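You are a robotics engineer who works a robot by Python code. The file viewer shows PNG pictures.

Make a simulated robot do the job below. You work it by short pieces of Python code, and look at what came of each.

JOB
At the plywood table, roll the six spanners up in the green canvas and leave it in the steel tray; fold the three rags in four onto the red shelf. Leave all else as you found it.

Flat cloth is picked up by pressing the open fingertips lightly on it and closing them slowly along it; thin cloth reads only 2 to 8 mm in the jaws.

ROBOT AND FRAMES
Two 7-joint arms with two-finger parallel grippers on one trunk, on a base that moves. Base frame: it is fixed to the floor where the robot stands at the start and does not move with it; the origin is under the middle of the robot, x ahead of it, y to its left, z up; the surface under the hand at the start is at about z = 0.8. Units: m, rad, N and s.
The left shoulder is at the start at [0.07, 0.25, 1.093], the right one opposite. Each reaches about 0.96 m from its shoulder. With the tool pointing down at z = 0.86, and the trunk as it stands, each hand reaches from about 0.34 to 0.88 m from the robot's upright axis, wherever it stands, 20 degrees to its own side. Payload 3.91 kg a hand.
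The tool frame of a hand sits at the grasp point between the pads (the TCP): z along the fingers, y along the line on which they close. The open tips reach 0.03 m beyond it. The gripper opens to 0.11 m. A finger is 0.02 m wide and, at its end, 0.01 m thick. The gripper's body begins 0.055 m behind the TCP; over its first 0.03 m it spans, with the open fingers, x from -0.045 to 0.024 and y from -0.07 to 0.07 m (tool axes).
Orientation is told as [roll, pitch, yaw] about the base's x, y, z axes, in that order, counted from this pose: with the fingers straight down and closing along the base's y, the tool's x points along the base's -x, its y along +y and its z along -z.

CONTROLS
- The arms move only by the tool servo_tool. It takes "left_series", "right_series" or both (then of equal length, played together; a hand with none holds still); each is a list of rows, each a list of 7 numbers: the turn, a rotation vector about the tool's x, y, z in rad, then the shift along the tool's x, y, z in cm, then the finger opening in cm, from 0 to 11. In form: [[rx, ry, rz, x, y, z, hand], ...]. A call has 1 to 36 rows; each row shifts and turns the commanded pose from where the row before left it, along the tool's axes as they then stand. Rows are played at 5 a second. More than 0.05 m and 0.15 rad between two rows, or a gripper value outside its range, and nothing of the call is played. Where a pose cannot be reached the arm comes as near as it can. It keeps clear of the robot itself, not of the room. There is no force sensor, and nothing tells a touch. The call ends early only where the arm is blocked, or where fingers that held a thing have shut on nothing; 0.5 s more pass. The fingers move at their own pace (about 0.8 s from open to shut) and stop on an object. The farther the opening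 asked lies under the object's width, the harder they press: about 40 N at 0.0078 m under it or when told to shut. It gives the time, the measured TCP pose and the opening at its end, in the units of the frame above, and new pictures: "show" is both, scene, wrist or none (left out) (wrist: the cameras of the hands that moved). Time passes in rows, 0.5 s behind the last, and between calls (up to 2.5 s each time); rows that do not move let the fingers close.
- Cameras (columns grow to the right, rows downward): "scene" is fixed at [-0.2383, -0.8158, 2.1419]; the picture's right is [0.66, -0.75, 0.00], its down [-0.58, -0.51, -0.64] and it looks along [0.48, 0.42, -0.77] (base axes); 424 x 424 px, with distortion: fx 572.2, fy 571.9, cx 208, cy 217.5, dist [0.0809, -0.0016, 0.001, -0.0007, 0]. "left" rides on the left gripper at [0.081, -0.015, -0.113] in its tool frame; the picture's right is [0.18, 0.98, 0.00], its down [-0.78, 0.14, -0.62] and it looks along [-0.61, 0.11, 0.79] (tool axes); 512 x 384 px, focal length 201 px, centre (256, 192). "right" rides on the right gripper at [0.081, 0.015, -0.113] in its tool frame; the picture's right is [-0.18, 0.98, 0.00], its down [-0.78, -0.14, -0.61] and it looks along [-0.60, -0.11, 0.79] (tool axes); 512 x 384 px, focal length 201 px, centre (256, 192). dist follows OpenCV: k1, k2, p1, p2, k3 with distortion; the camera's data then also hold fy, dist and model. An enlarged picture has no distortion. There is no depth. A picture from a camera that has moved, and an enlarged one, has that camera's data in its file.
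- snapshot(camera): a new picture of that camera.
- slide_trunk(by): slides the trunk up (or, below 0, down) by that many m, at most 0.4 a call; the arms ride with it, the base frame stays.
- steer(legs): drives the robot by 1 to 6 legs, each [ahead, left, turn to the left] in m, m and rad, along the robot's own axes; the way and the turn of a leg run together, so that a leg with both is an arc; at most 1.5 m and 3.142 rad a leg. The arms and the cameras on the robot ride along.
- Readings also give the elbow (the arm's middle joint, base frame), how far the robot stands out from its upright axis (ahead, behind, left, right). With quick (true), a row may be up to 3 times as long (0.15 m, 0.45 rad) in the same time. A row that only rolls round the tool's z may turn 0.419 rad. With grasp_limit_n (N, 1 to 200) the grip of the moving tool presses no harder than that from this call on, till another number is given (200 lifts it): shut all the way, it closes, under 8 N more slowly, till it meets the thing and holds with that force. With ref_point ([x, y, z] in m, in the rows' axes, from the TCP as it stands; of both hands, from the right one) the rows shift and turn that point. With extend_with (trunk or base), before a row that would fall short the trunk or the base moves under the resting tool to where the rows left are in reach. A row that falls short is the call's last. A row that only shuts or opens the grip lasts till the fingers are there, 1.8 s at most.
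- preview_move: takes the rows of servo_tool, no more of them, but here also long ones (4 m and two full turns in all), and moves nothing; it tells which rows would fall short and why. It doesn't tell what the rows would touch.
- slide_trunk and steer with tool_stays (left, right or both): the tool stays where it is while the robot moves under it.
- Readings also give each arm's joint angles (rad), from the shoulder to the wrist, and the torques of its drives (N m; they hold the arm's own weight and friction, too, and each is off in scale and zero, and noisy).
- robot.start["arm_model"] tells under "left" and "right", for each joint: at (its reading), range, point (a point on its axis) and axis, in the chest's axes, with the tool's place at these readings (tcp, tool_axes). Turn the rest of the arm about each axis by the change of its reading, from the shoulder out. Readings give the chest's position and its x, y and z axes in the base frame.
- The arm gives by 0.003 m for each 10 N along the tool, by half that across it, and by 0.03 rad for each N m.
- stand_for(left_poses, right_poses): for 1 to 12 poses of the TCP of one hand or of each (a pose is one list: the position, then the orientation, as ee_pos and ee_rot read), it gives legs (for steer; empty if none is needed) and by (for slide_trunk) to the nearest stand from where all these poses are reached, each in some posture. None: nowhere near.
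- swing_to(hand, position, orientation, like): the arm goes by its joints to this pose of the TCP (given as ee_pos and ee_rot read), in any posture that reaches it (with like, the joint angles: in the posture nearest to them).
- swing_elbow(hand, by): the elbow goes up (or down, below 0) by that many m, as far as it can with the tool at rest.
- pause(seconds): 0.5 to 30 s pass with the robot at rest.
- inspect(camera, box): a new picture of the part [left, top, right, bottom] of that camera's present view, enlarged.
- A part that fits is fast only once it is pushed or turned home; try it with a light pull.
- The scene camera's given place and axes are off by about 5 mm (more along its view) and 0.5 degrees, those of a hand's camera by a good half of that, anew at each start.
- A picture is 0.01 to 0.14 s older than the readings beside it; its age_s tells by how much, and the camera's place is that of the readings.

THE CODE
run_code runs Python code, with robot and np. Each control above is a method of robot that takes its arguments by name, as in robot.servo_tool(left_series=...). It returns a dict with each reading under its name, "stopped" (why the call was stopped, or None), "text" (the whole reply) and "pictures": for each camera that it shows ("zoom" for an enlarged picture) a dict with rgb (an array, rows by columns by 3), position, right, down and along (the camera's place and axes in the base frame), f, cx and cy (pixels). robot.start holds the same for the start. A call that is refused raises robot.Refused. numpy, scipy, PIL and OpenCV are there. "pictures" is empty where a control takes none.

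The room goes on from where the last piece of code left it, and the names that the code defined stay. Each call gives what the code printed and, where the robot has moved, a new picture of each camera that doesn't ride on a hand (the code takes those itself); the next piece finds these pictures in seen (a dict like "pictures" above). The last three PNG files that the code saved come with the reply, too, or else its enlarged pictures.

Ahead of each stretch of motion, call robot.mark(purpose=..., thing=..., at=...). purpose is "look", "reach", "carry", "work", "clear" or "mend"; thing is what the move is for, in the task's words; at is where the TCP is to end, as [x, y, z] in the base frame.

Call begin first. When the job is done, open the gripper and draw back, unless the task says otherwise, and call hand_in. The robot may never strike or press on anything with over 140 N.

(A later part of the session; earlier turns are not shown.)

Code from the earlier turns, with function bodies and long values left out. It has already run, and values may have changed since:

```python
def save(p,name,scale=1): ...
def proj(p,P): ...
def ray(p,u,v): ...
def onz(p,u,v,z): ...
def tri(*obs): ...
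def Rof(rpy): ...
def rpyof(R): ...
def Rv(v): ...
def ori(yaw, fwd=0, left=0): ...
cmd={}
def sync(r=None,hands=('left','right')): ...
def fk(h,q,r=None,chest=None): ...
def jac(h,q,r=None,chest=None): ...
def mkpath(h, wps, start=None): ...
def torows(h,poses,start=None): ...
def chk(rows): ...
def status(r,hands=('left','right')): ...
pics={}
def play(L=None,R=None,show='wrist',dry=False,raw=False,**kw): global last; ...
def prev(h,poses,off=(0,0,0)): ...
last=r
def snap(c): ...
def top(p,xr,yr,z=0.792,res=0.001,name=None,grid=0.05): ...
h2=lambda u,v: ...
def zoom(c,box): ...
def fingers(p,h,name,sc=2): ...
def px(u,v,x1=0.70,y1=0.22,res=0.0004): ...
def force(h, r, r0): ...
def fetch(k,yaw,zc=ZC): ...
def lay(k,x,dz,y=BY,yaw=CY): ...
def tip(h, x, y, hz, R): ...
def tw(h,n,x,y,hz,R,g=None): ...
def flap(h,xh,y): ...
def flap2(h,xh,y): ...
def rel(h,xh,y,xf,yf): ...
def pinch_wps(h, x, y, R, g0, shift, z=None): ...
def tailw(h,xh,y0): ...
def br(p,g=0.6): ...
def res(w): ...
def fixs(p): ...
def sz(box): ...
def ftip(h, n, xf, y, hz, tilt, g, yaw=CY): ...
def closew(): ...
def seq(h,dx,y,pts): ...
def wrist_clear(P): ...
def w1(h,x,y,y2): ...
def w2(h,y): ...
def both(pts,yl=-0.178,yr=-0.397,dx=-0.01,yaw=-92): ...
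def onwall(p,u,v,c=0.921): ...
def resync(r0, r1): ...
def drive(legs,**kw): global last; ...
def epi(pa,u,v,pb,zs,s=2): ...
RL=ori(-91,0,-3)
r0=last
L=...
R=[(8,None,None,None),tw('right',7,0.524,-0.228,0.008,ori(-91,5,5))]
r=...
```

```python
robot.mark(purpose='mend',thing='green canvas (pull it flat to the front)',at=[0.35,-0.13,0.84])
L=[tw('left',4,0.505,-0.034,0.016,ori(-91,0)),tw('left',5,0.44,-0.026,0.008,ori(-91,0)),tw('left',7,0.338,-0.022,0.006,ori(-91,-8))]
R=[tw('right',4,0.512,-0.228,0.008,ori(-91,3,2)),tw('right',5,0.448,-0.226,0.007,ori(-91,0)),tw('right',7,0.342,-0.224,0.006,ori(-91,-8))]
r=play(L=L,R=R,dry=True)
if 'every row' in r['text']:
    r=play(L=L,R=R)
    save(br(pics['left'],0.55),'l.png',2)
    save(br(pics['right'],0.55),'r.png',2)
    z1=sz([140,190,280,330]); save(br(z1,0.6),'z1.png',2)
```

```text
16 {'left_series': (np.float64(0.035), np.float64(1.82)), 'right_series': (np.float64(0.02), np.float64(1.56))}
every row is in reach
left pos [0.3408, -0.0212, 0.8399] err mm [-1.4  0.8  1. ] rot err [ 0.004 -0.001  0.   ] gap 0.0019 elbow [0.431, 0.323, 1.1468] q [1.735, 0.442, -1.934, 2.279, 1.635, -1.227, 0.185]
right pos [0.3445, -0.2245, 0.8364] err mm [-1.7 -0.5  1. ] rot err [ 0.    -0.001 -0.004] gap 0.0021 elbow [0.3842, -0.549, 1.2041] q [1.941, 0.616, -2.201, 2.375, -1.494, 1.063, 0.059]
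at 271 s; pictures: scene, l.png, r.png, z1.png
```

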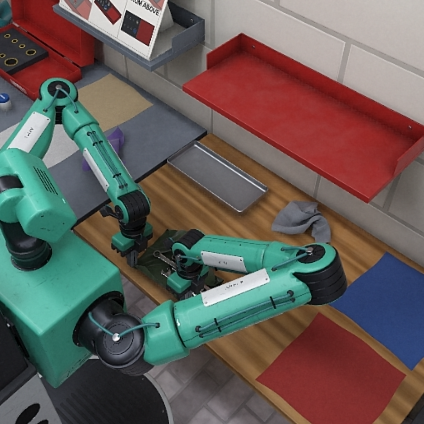

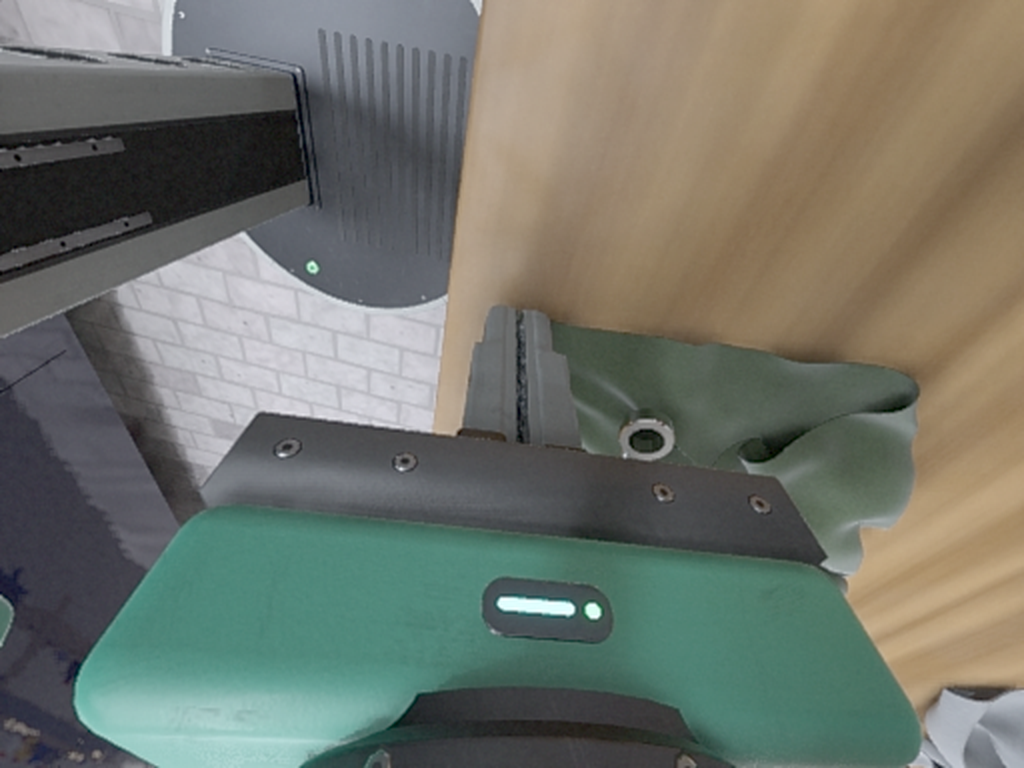

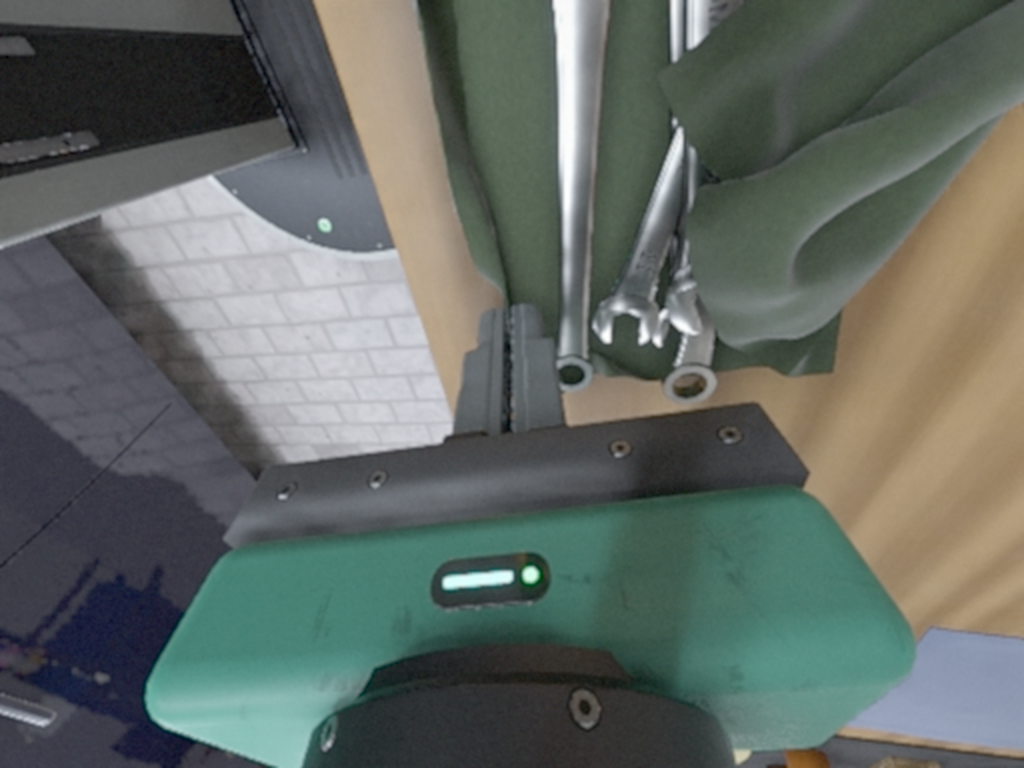

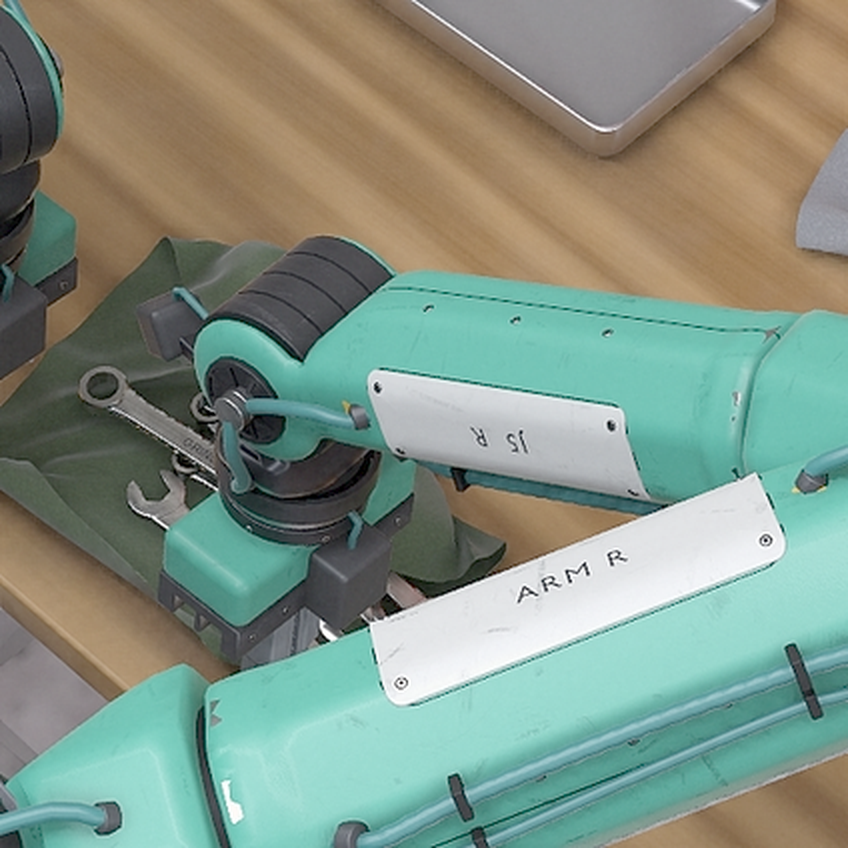

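```python
robot.mark(purpose='mend',thing='green canvas (spread the tail by its corners)',at=[0.45,-0.13,0.93])
L=[tw('left',2,0.333,-0.022,0.006,ori(-91,-8),0.022),tw('left',3,0.345,-0.02,0.05,ori(-91,-6),0.032),tw('left',5,0.45,-0.05,0.10,ori(-91,0,-8),0.032)]
R=[tw('right',2,0.336,-0.224,0.008,ori(-91,-8),0.018),tw('right',3,0.345,-0.226,0.05,ori(-91,-6),0.032),tw('right',5,0.425,-0.235,0.10,ori(-91,0,10),0.032)]
r=play(L=L,R=R,dry=True)
if 'every row' in r['text']:
    r=play(L=L,R=R)
    save(br(zoom('left',[120,60,400,270]),0.5),'l.png',2)
    save(br(zoom('right',[160,0,420,195]),0.5),'r.png',2)
    z1=sz([140,215,240,315]); save(br(z1,0.6),'z1.png',2)
```

```text
10 {'left_series': (np.float64(0.035), np.float64(3.15)), 'right_series': (np.float64(0.041), np.float64(2.4))}
every row is in reach
left pos [0.4496, -0.0459, 0.9332] err mm [-0.4 -0.1  0.3] rot err [ 0.006  0.007 -0.001] gap 0.0319 elbow [0.4141, 0.3452, 1.1839] q [1.838, 0.503, -1.773, 2.077, 1.752, -1.264, -0.056]
right pos [0.4236, -0.2417, 0.9305] err mm [-1.4 -1.5  1.3] rot err [-0.001  0.004 -0.003] gap 0.0321 elbow [0.3179, -0.614, 1.2239] q [2.086, 0.829, -2.07, 2.279, -1.328, 1.108, -0.232]
at 274 s; pictures: scene, l.png, r.png, z1.png
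```

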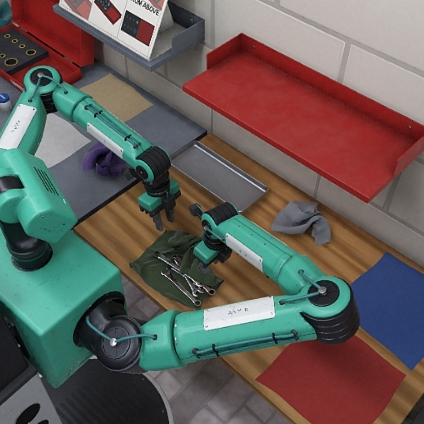

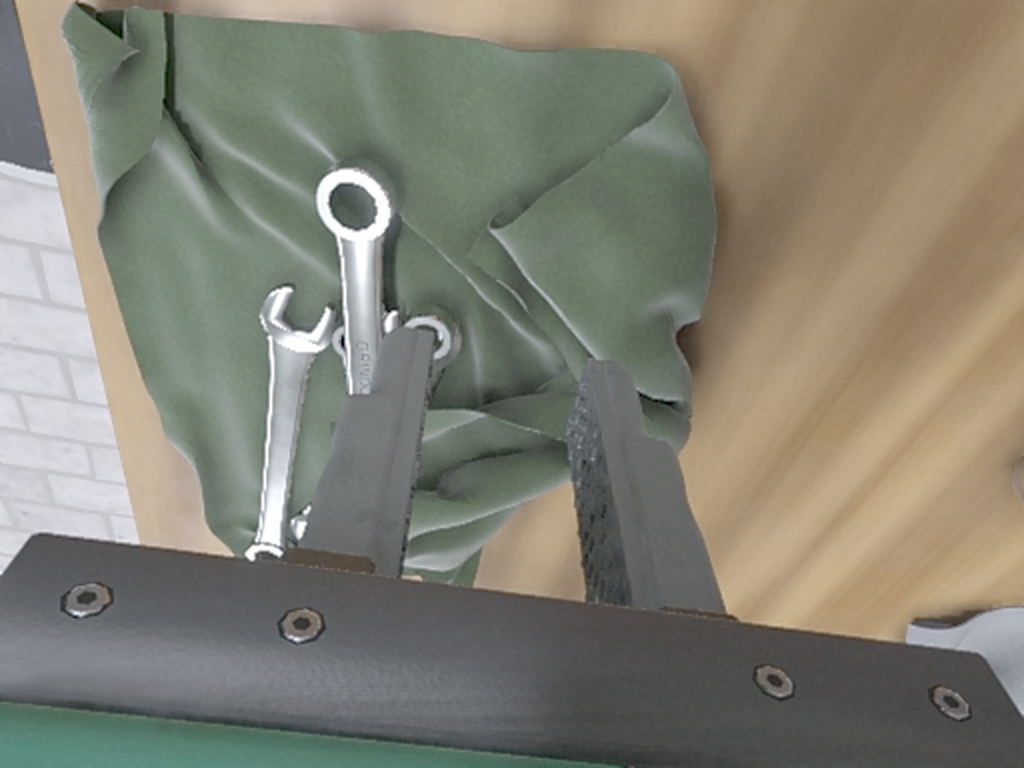

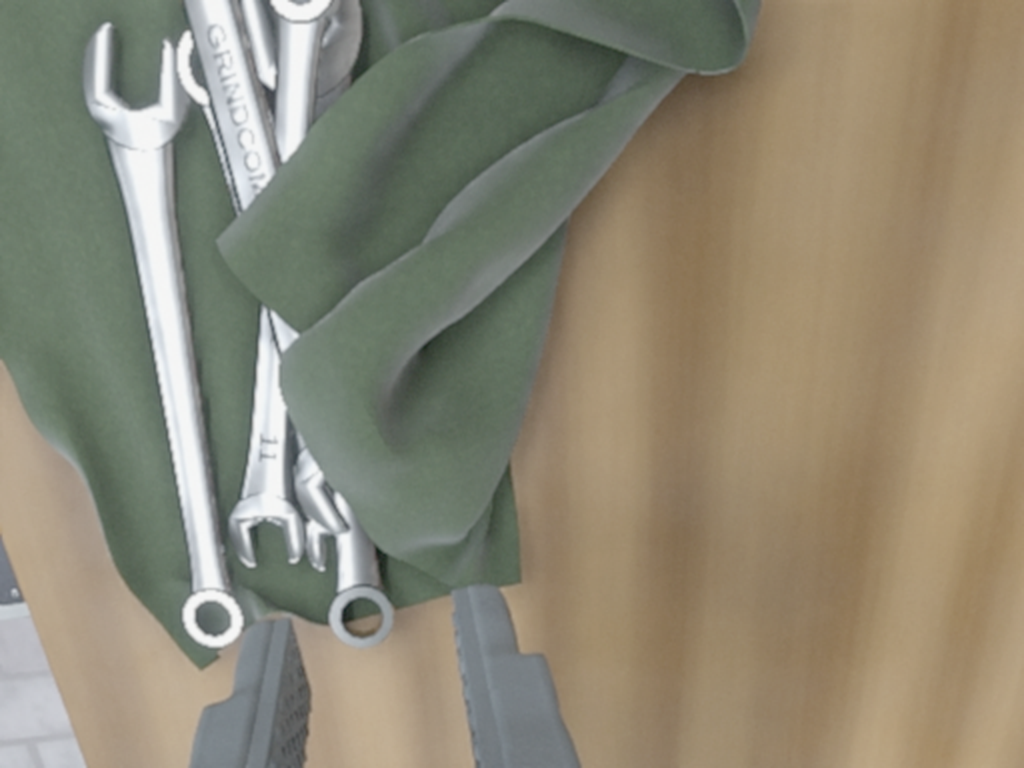

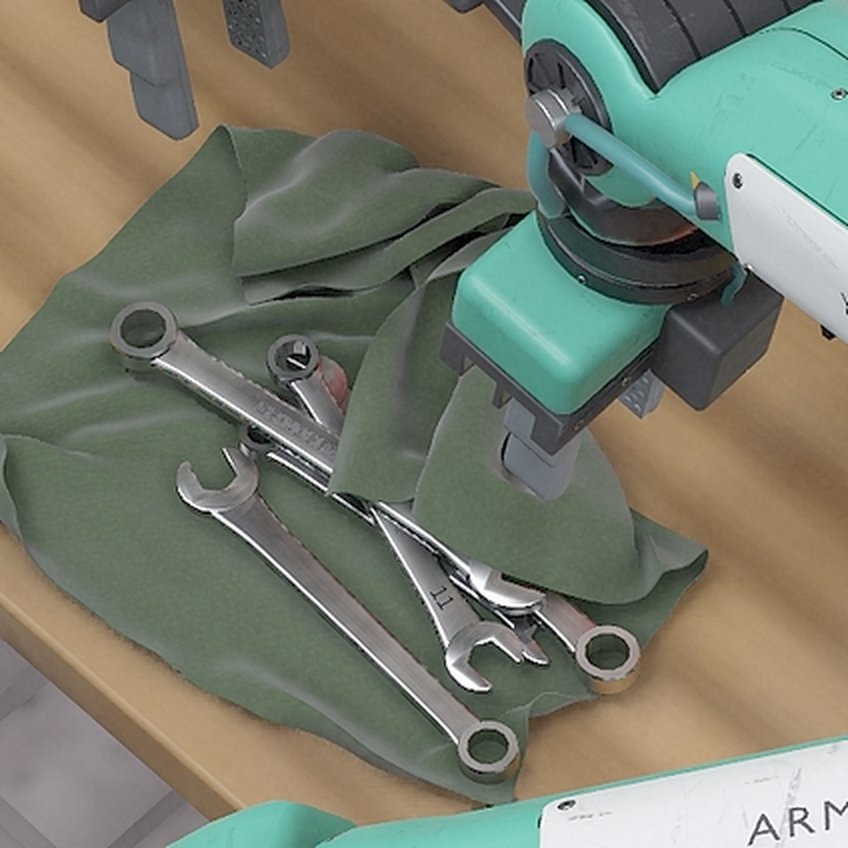

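```python
zl=zoom('left',[225,95,325,185]); save(br(zl,0.45),'zl.png',2)
zr=zoom('right',[160,0,420,195])
za=sz([160,224,200,264]); save(br(za,0.45),'za.png',2)
Lp=snap('left');Rp=snap('right')
print('tailR',tri((zr,109,122),(z1,165,245.5)))
print('lobeR',tri((zr,142,178),(z1,207,250)))
top(br(z1,0.55),(0.29,0.58),(-0.31,0.03),z=0.808,res=0.0004,name='t.png',grid=0.02)
```

```text
tailR (array([ 0.3957801 , -0.15313831,  0.82704633]), [0.0014204245015091023, 0.0014204245015090819])
lobeR (array([ 0.40692121, -0.1802741 ,  0.83579438]), [0.0011376532299440798, 0.0011376532299439252])
at 274 s; pictures: zl.png, za.png, t.png
```

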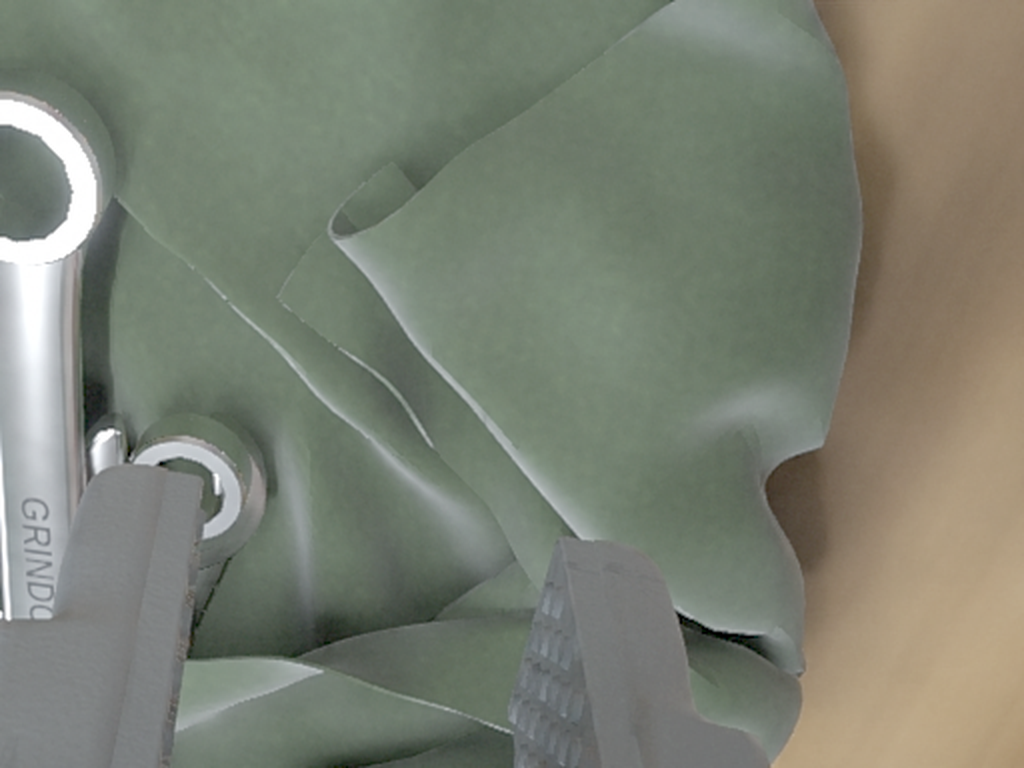

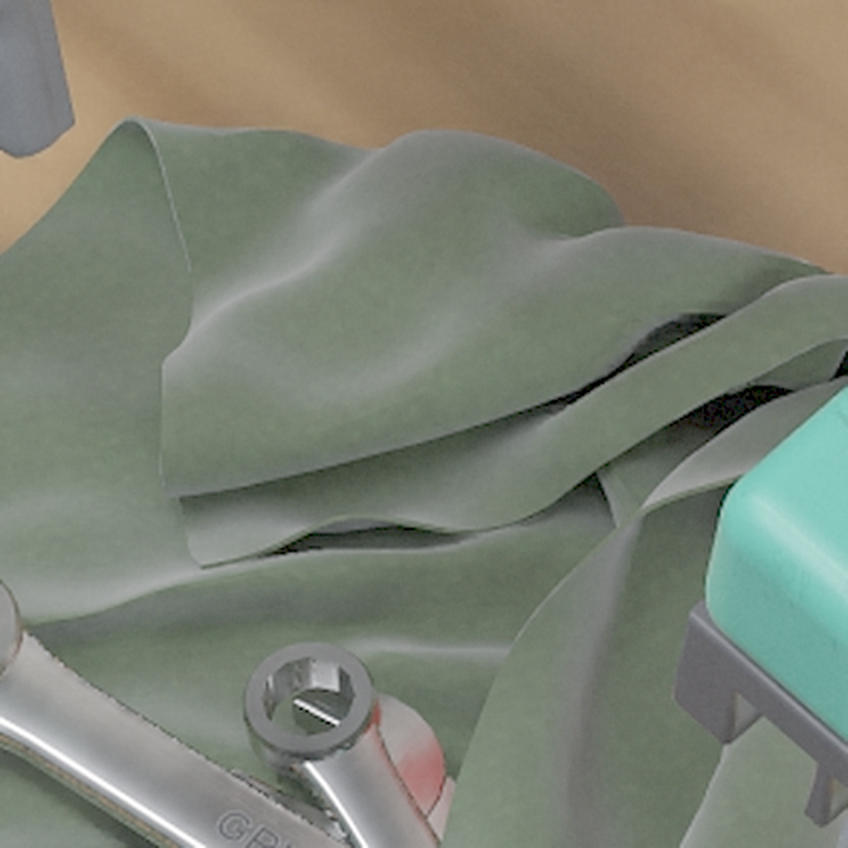

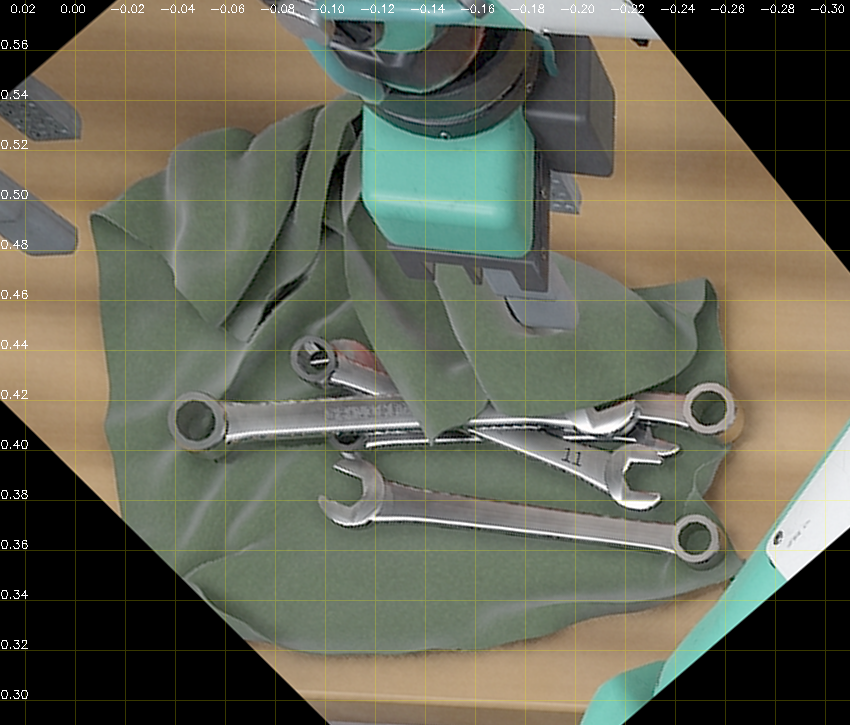

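```python
print('head',tri((zr,160,245),(z1,252,293)),'ring',tri((Lp,217*0+ (120+353*280/1024),60+205*210/768),(z1,72,163)))
RL=ori(-80,0,0)
u=RL[:,1]*np.sign(RL[0,1]);print(u)
L=[tw('left',4,0.455,-0.060,0.035,RL,0.042),tw('left',4,0.455,-0.060,0.002,RL,0.042)]
R=[tw('right',11,0.41,-0.25,0.09,ori(-1,0,5),0.032)]
r0=last
r=play(L=L,R=R,dry=True)
if 'every row' in r['text']:
    r=play(L=L,R=R)
    print(force('left',r,r0))
    save(br(zoom('left',[176,100,336,220]),0.45),'l.png',2)
    save(br(pics['right'],0.5),'r.png',2)
```

```text
head (array([ 0.40740762, -0.21656987,  0.82088025]), [0.00045329576693561505, 0.0004532957669356035]) ring (array([ 0.40512983, -0.05577105,  0.82292983]), [0.0005841237553603445, 0.0005841237553604623])
[0.98480775 0.17364818 0.        ]
11 {'left_series': (np.float64(0.059), np.float64(2.02)), 'right_series': (np.float64(0.143), np.float64(0.2))}
every row is in reach
left pos [0.4544, -0.0596, 0.8354] err mm [-0.6  0.4  0.2] rot err [ 0.003  0.006 -0.005] gap 0.0422 elbow [0.4428, 0.2909, 1.1482] q [1.737, 0.356, -1.925, 1.993, 1.595, -1.239, 0.202]
right pos [0.4088, -0.2529, 0.9209] err mm [-1.2 -0.3  1.3] rot err [-0.001 -0.003 -0.002] gap 0.0321 elbow [0.3229, -0.618, 1.2062] q [2.019, 0.843, -2.007, 2.325, -1.407, 1.222, -1.728]
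[-2.1  2.6  3.8]
at 276 s; pictures: scene, l.png, r.png
```

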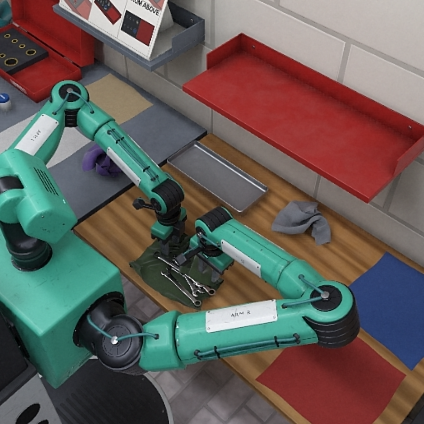

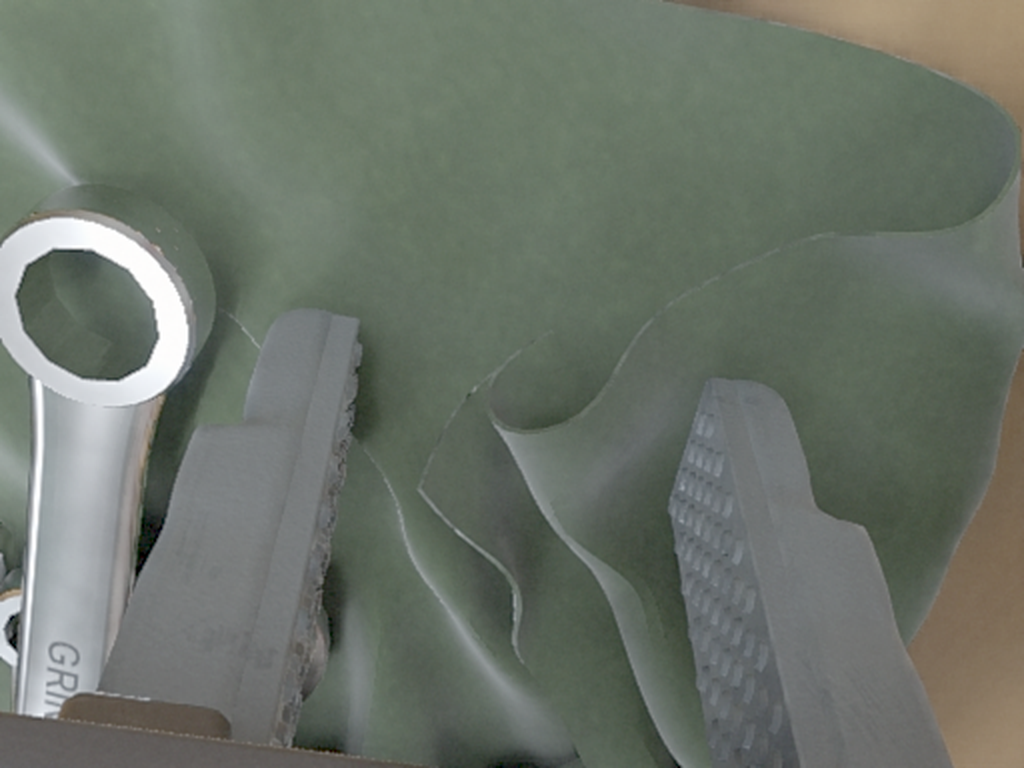

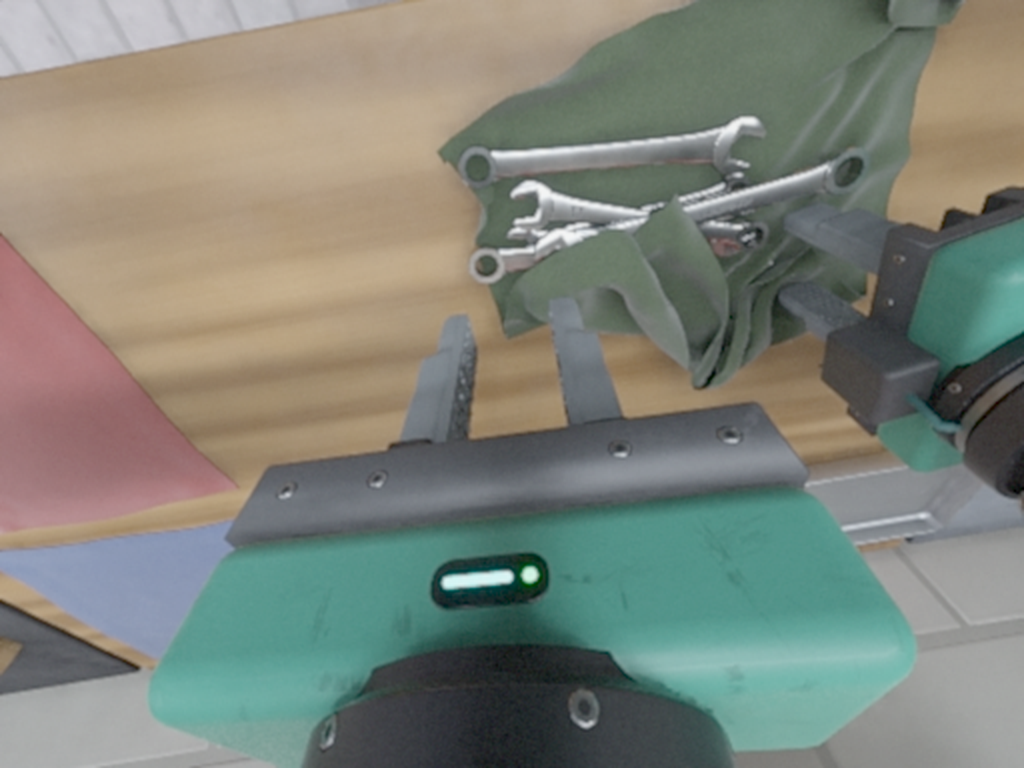

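```python
L=[tw('left',4,0.457,-0.060,0.003,RL,0.014),tw('left',3,0.457,-0.060,0.003,RL,0.0),tw('left',4,0.485,-0.05,0.05,ori(-82,0)),tw('left',5,0.56,-0.025,0.06,ori(-88,-8))]
R=[(9,None,None,None),tw('right',7,0.408,-0.160,0.055,ori(-1,0,0),0.03)]
print(wrist_clear(mkpath('left',L)))
r=play(L=L,R=R,dry=True)
if 'every row' in r['text']:
    r=play(L=L,R=R)
    save(br(pics['left'],0.5),'l.png',2)
    zr=zoom('right',[160,60,380,225]);save(br(zr,0.5),'r.png',2)
    z1=sz([140,200,250,310]); save(br(z1,0.6),'z1.png',2)
```

```text
0.036
16 {'left_series': (np.float64(0.035), np.float64(2.09)), 'right_series': (np.float64(0.012), np.float64(2.04))}
every row is in reach
left pos [0.5627, -0.0257, 0.8936] err mm [-1.5 -0.7  0.7] rot err [ 0.002 -0.001 -0.002] gap 0.0023 elbow [0.4359, 0.3061, 1.1571] q [1.756, 0.396, -1.84, 1.644, 1.857, -1.415, -0.354]
right pos [0.407, -0.1608, 0.8855] err mm [-1.  -0.8  0.8] rot err [ 0.005 -0.    -0.006] gap 0.0292 elbow [0.4061, -0.5069, 1.2119] q [1.93, 0.501, -1.991, 2.227, -1.461, 1.187, -1.478]
at 282 s; pictures: scene, l.png, r.png, z1.png
```

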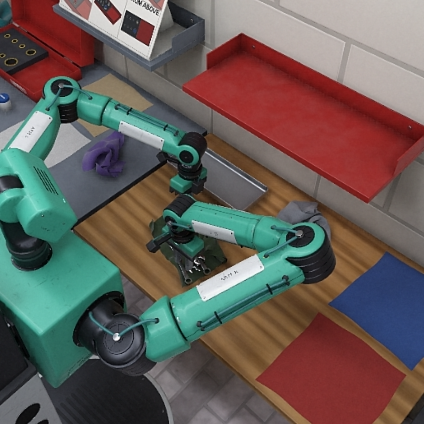

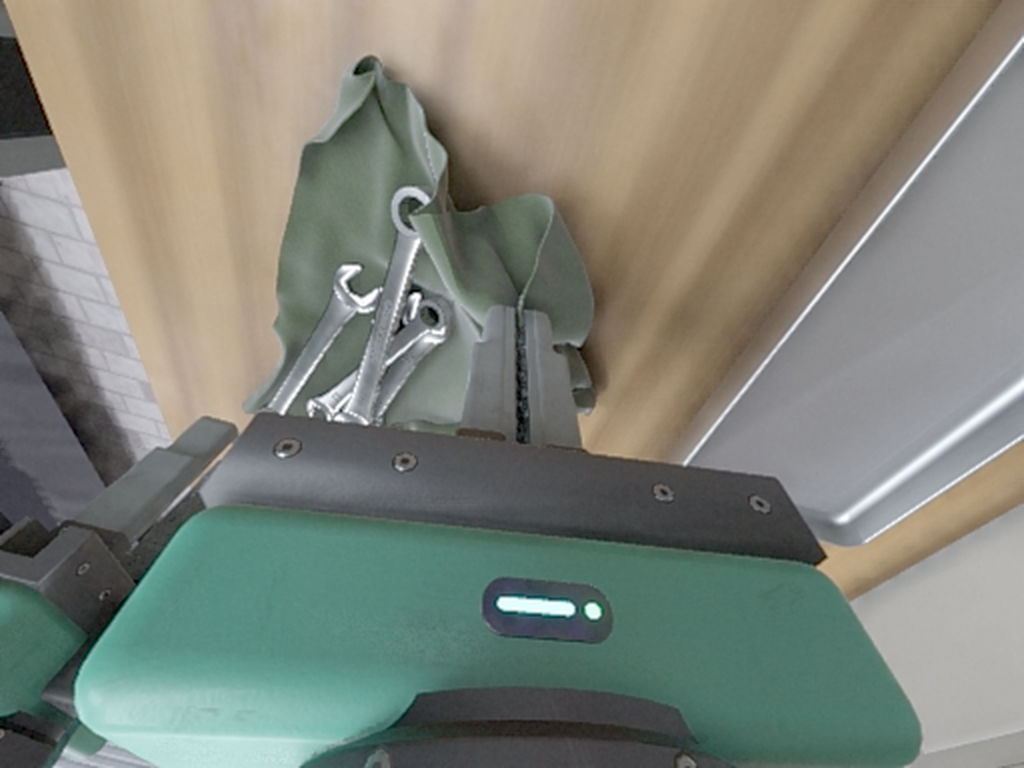

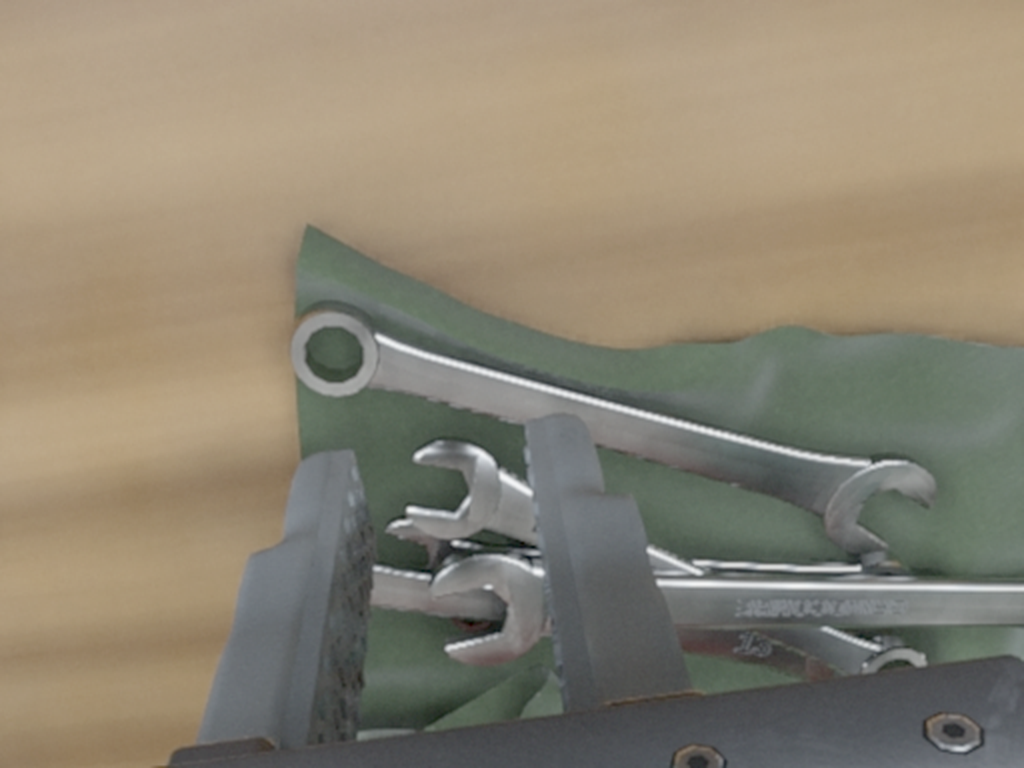

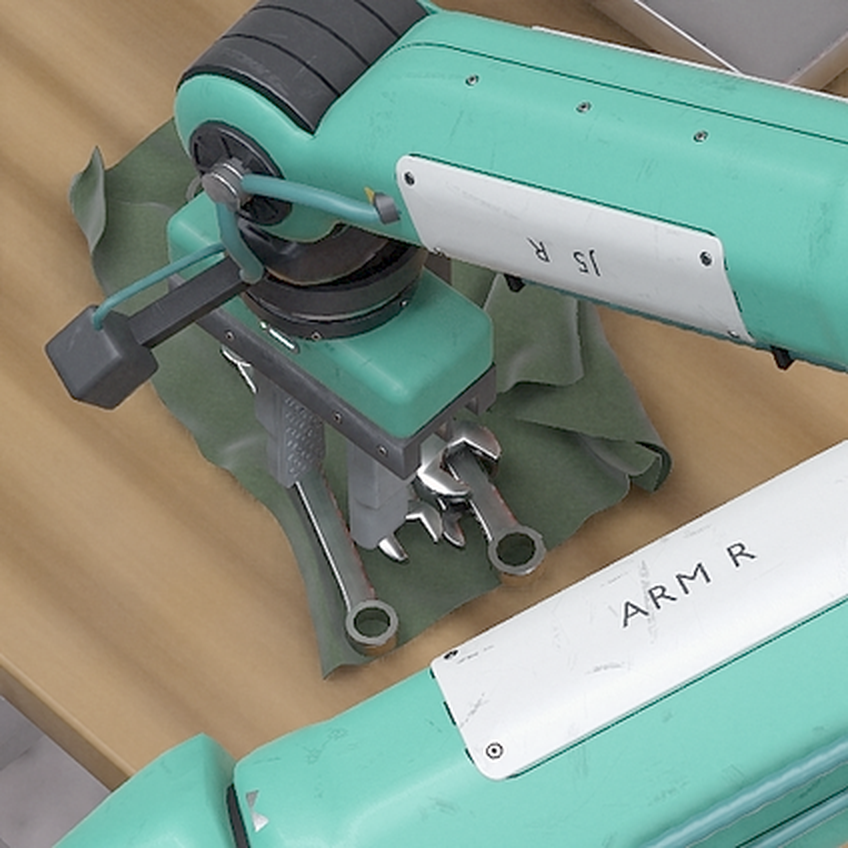

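```python
zl=zoom('left',[170,70,330,220]); save(br(zl,0.45),'zl.png',2)
save(br(pics['right'],0.5),'r.png',2)
top(br(pics['left'],0.5),(0.33,0.66),(-0.31,0.05),z=0.805,res=0.0004,name='t.png',grid=0.02)
```

```text
at 282 s; pictures: zl.png, r.png, t.png
```

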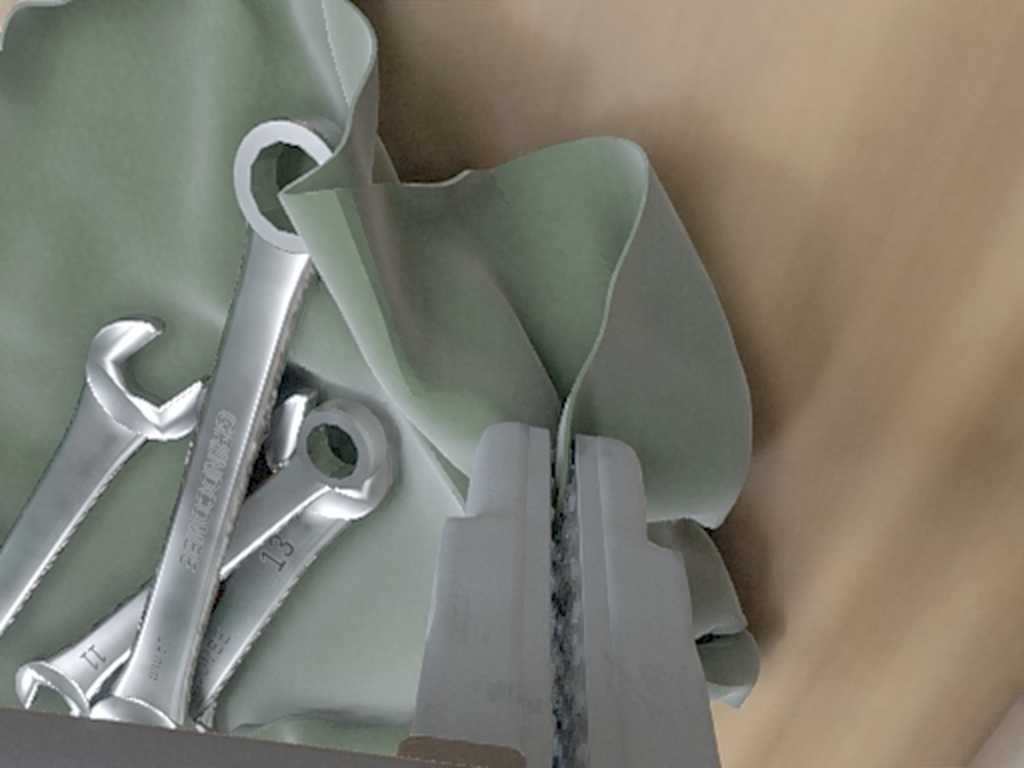

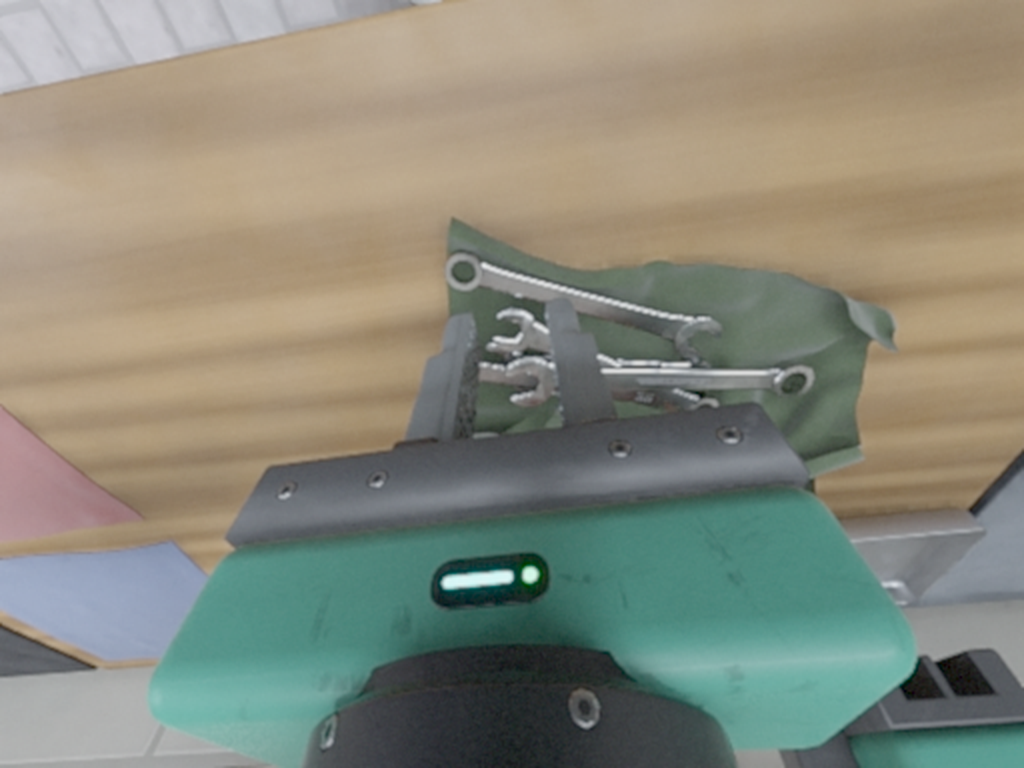

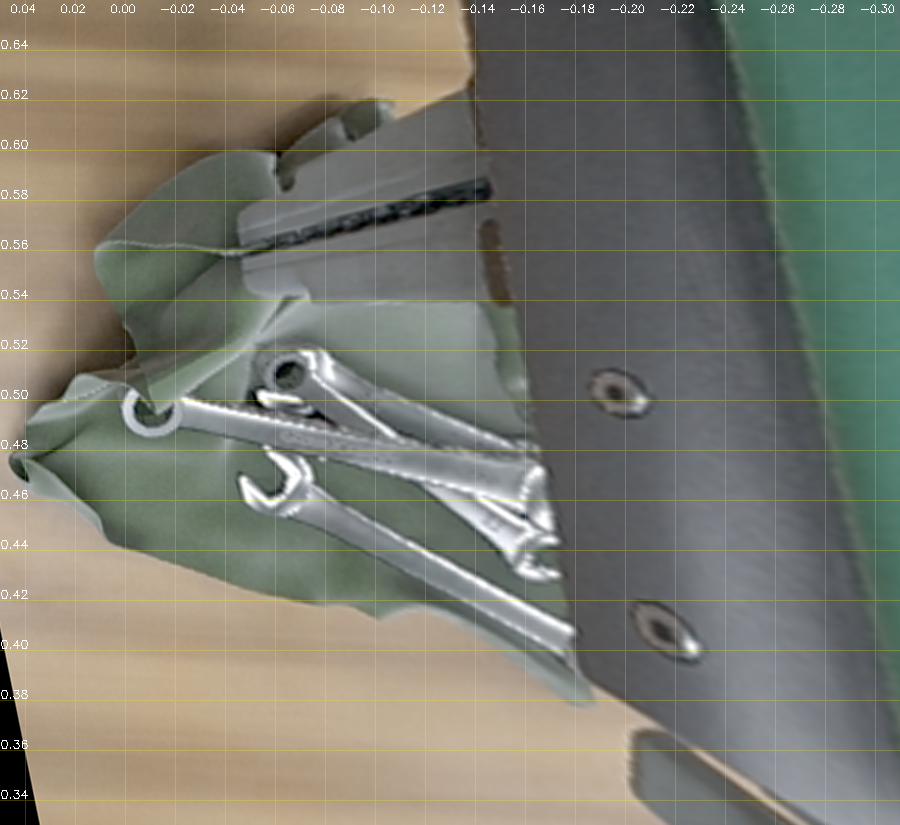

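```python
L=[(1,None,None,0.013),(1,cmd['left'][0]+np.array([0.002,0,0.0]),None,0.013)]
r=play(L=L)
save(br(zoom('left',[170,70,330,220]),0.45),'zl.png',2)
```

```text
left pos [0.5652, -0.0251, 0.8937] err mm [-1.  -0.1  0.8] rot err [0.002 0.001 0.   ] gap 0.0134 elbow [0.437, 0.306, 1.157] q [1.756, 0.396, -1.84, 1.635, 1.859, -1.419, -0.36]
at 284 s; pictures: scene, zl.png
```

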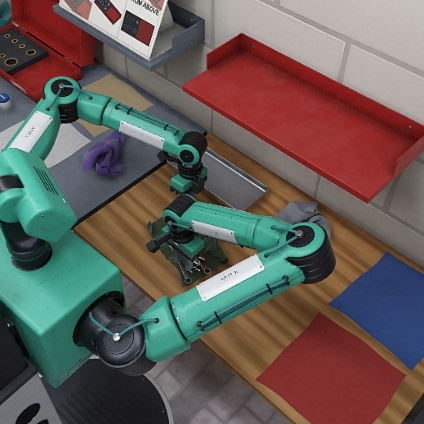

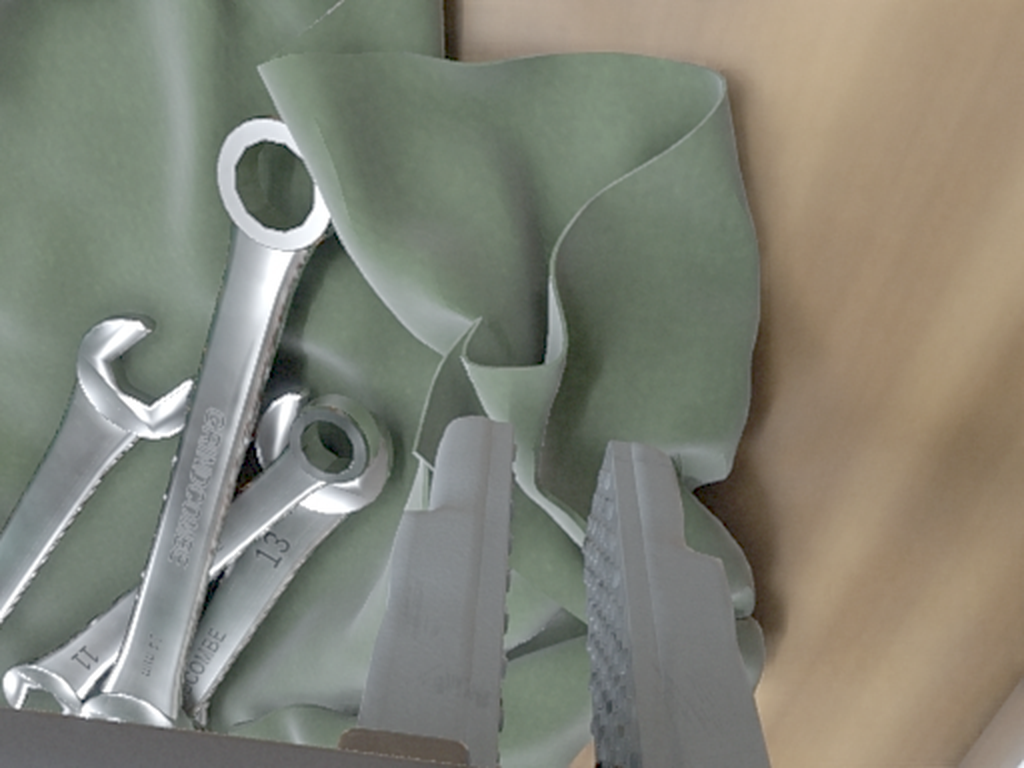

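```python
R=[tw('right',7,0.50,-0.225,0.11,ori(-35,0,8),0.03)]
L=[tw('left',7,0.555,-0.02,0.075,ori(-88,-3),0.03)]
r=play(L=L,R=R,dry=True)
if 'every row' in r['text']:
    r=play(L=L,R=R)
    zl=zoom('left',[170,70,330,220]); save(br(zl,0.45),'zl.png',2)
    zr=zoom('right',[200,60,440,240]);save(br(zr,0.5),'r.png',2)
    z1=sz([165,200,245,280]); save(br(z1,0.5),'z1.png',2)
```

```text
7 {'left_series': (np.float64(0.012), np.float64(0.27)), 'right_series': (np.float64(0.087), np.float64(1.82))}
every row is in reach
left pos [0.5561, -0.0209, 0.9091] err mm [-0.5 -0.9  0.9] rot err [ 0.002  0.004 -0.   ] gap 0.0304 elbow [0.4291, 0.3179, 1.171] q [1.798, 0.429, -1.838, 1.726, 1.799, -1.391, -0.293]
right pos [0.4987, -0.2303, 0.9403] err mm [-1.3 -1.1  0.9] rot err [-0.003  0.001 -0.003] gap 0.0292 elbow [0.3501, -0.5869, 1.2118] q [1.995, 0.742, -1.976, 2.046, -1.293, 1.21, -1.325]
at 286 s; pictures: scene, zl.png, r.png, z1.png
```

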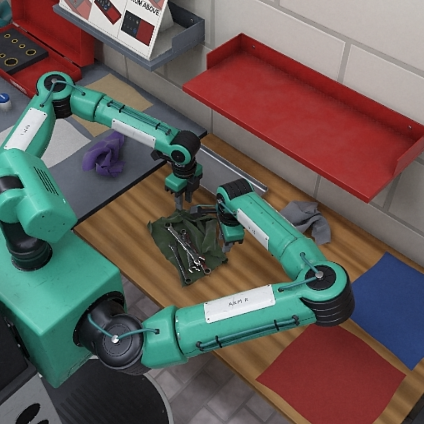

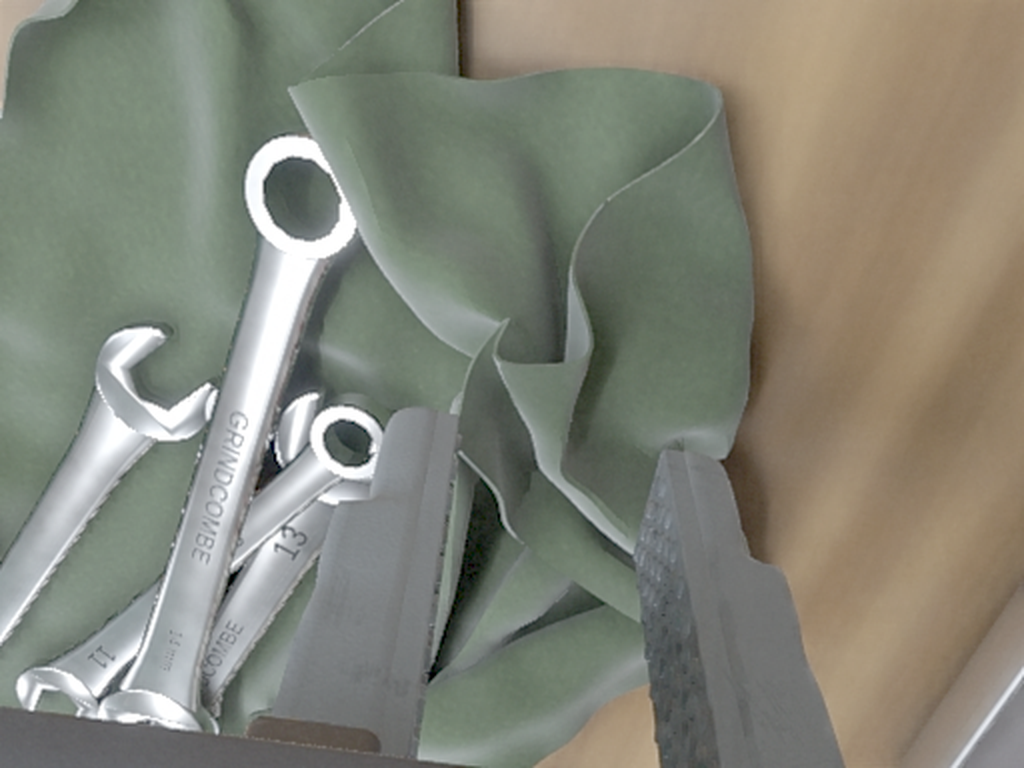

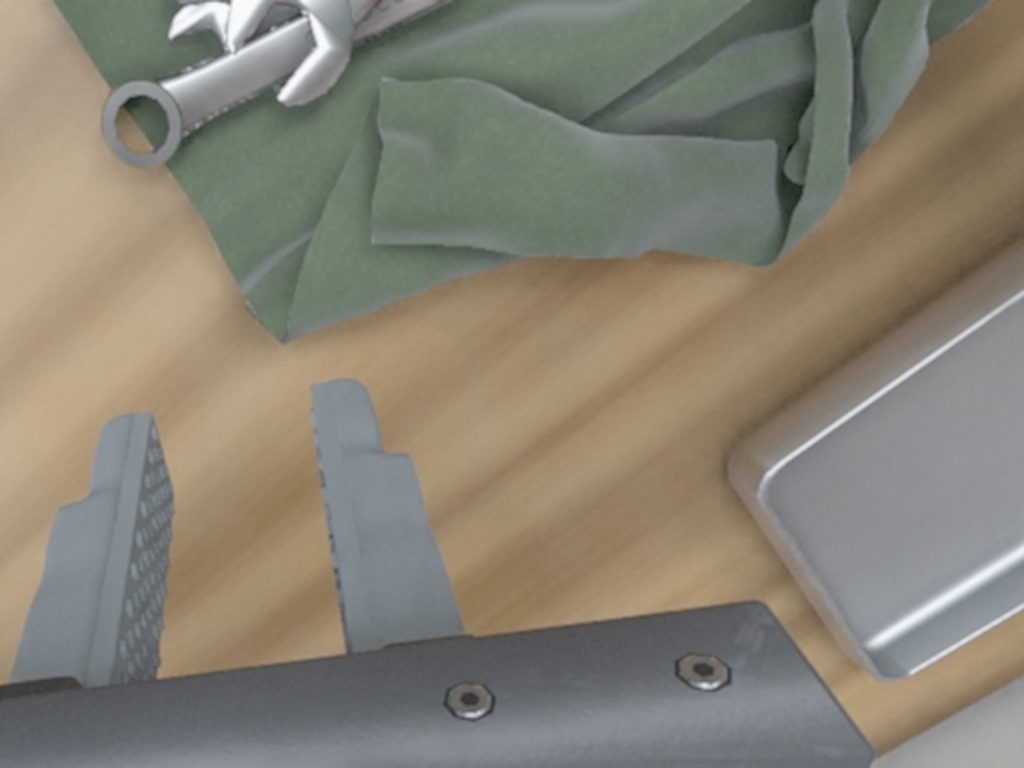

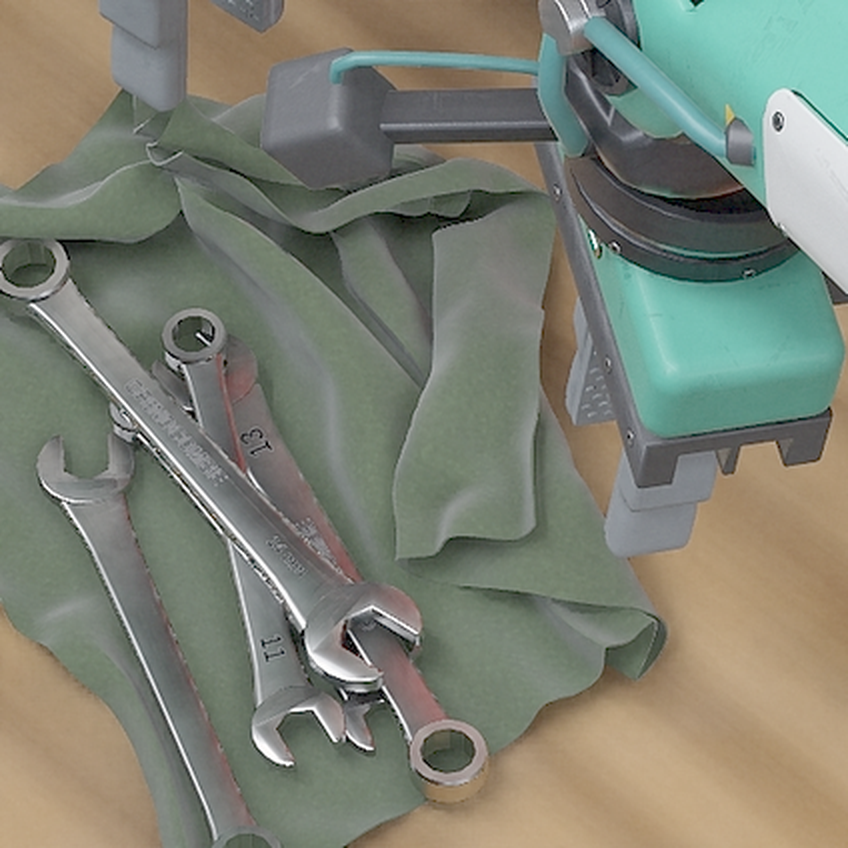

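```python
z1=sz([140,195,240,295]); save(br(z1,0.5),'z1.png',2)
top(br(z1,0.5),(0.33,0.66),(-0.26,0.08),z=0.803,res=0.0004,name='t.png',grid=0.02)
zl=zoom('left',[120,10,260,120]); save(br(zl,0.45),'zl.png',2)
```

```text
at 286 s; pictures: z1.png, t.png, zl.png
```

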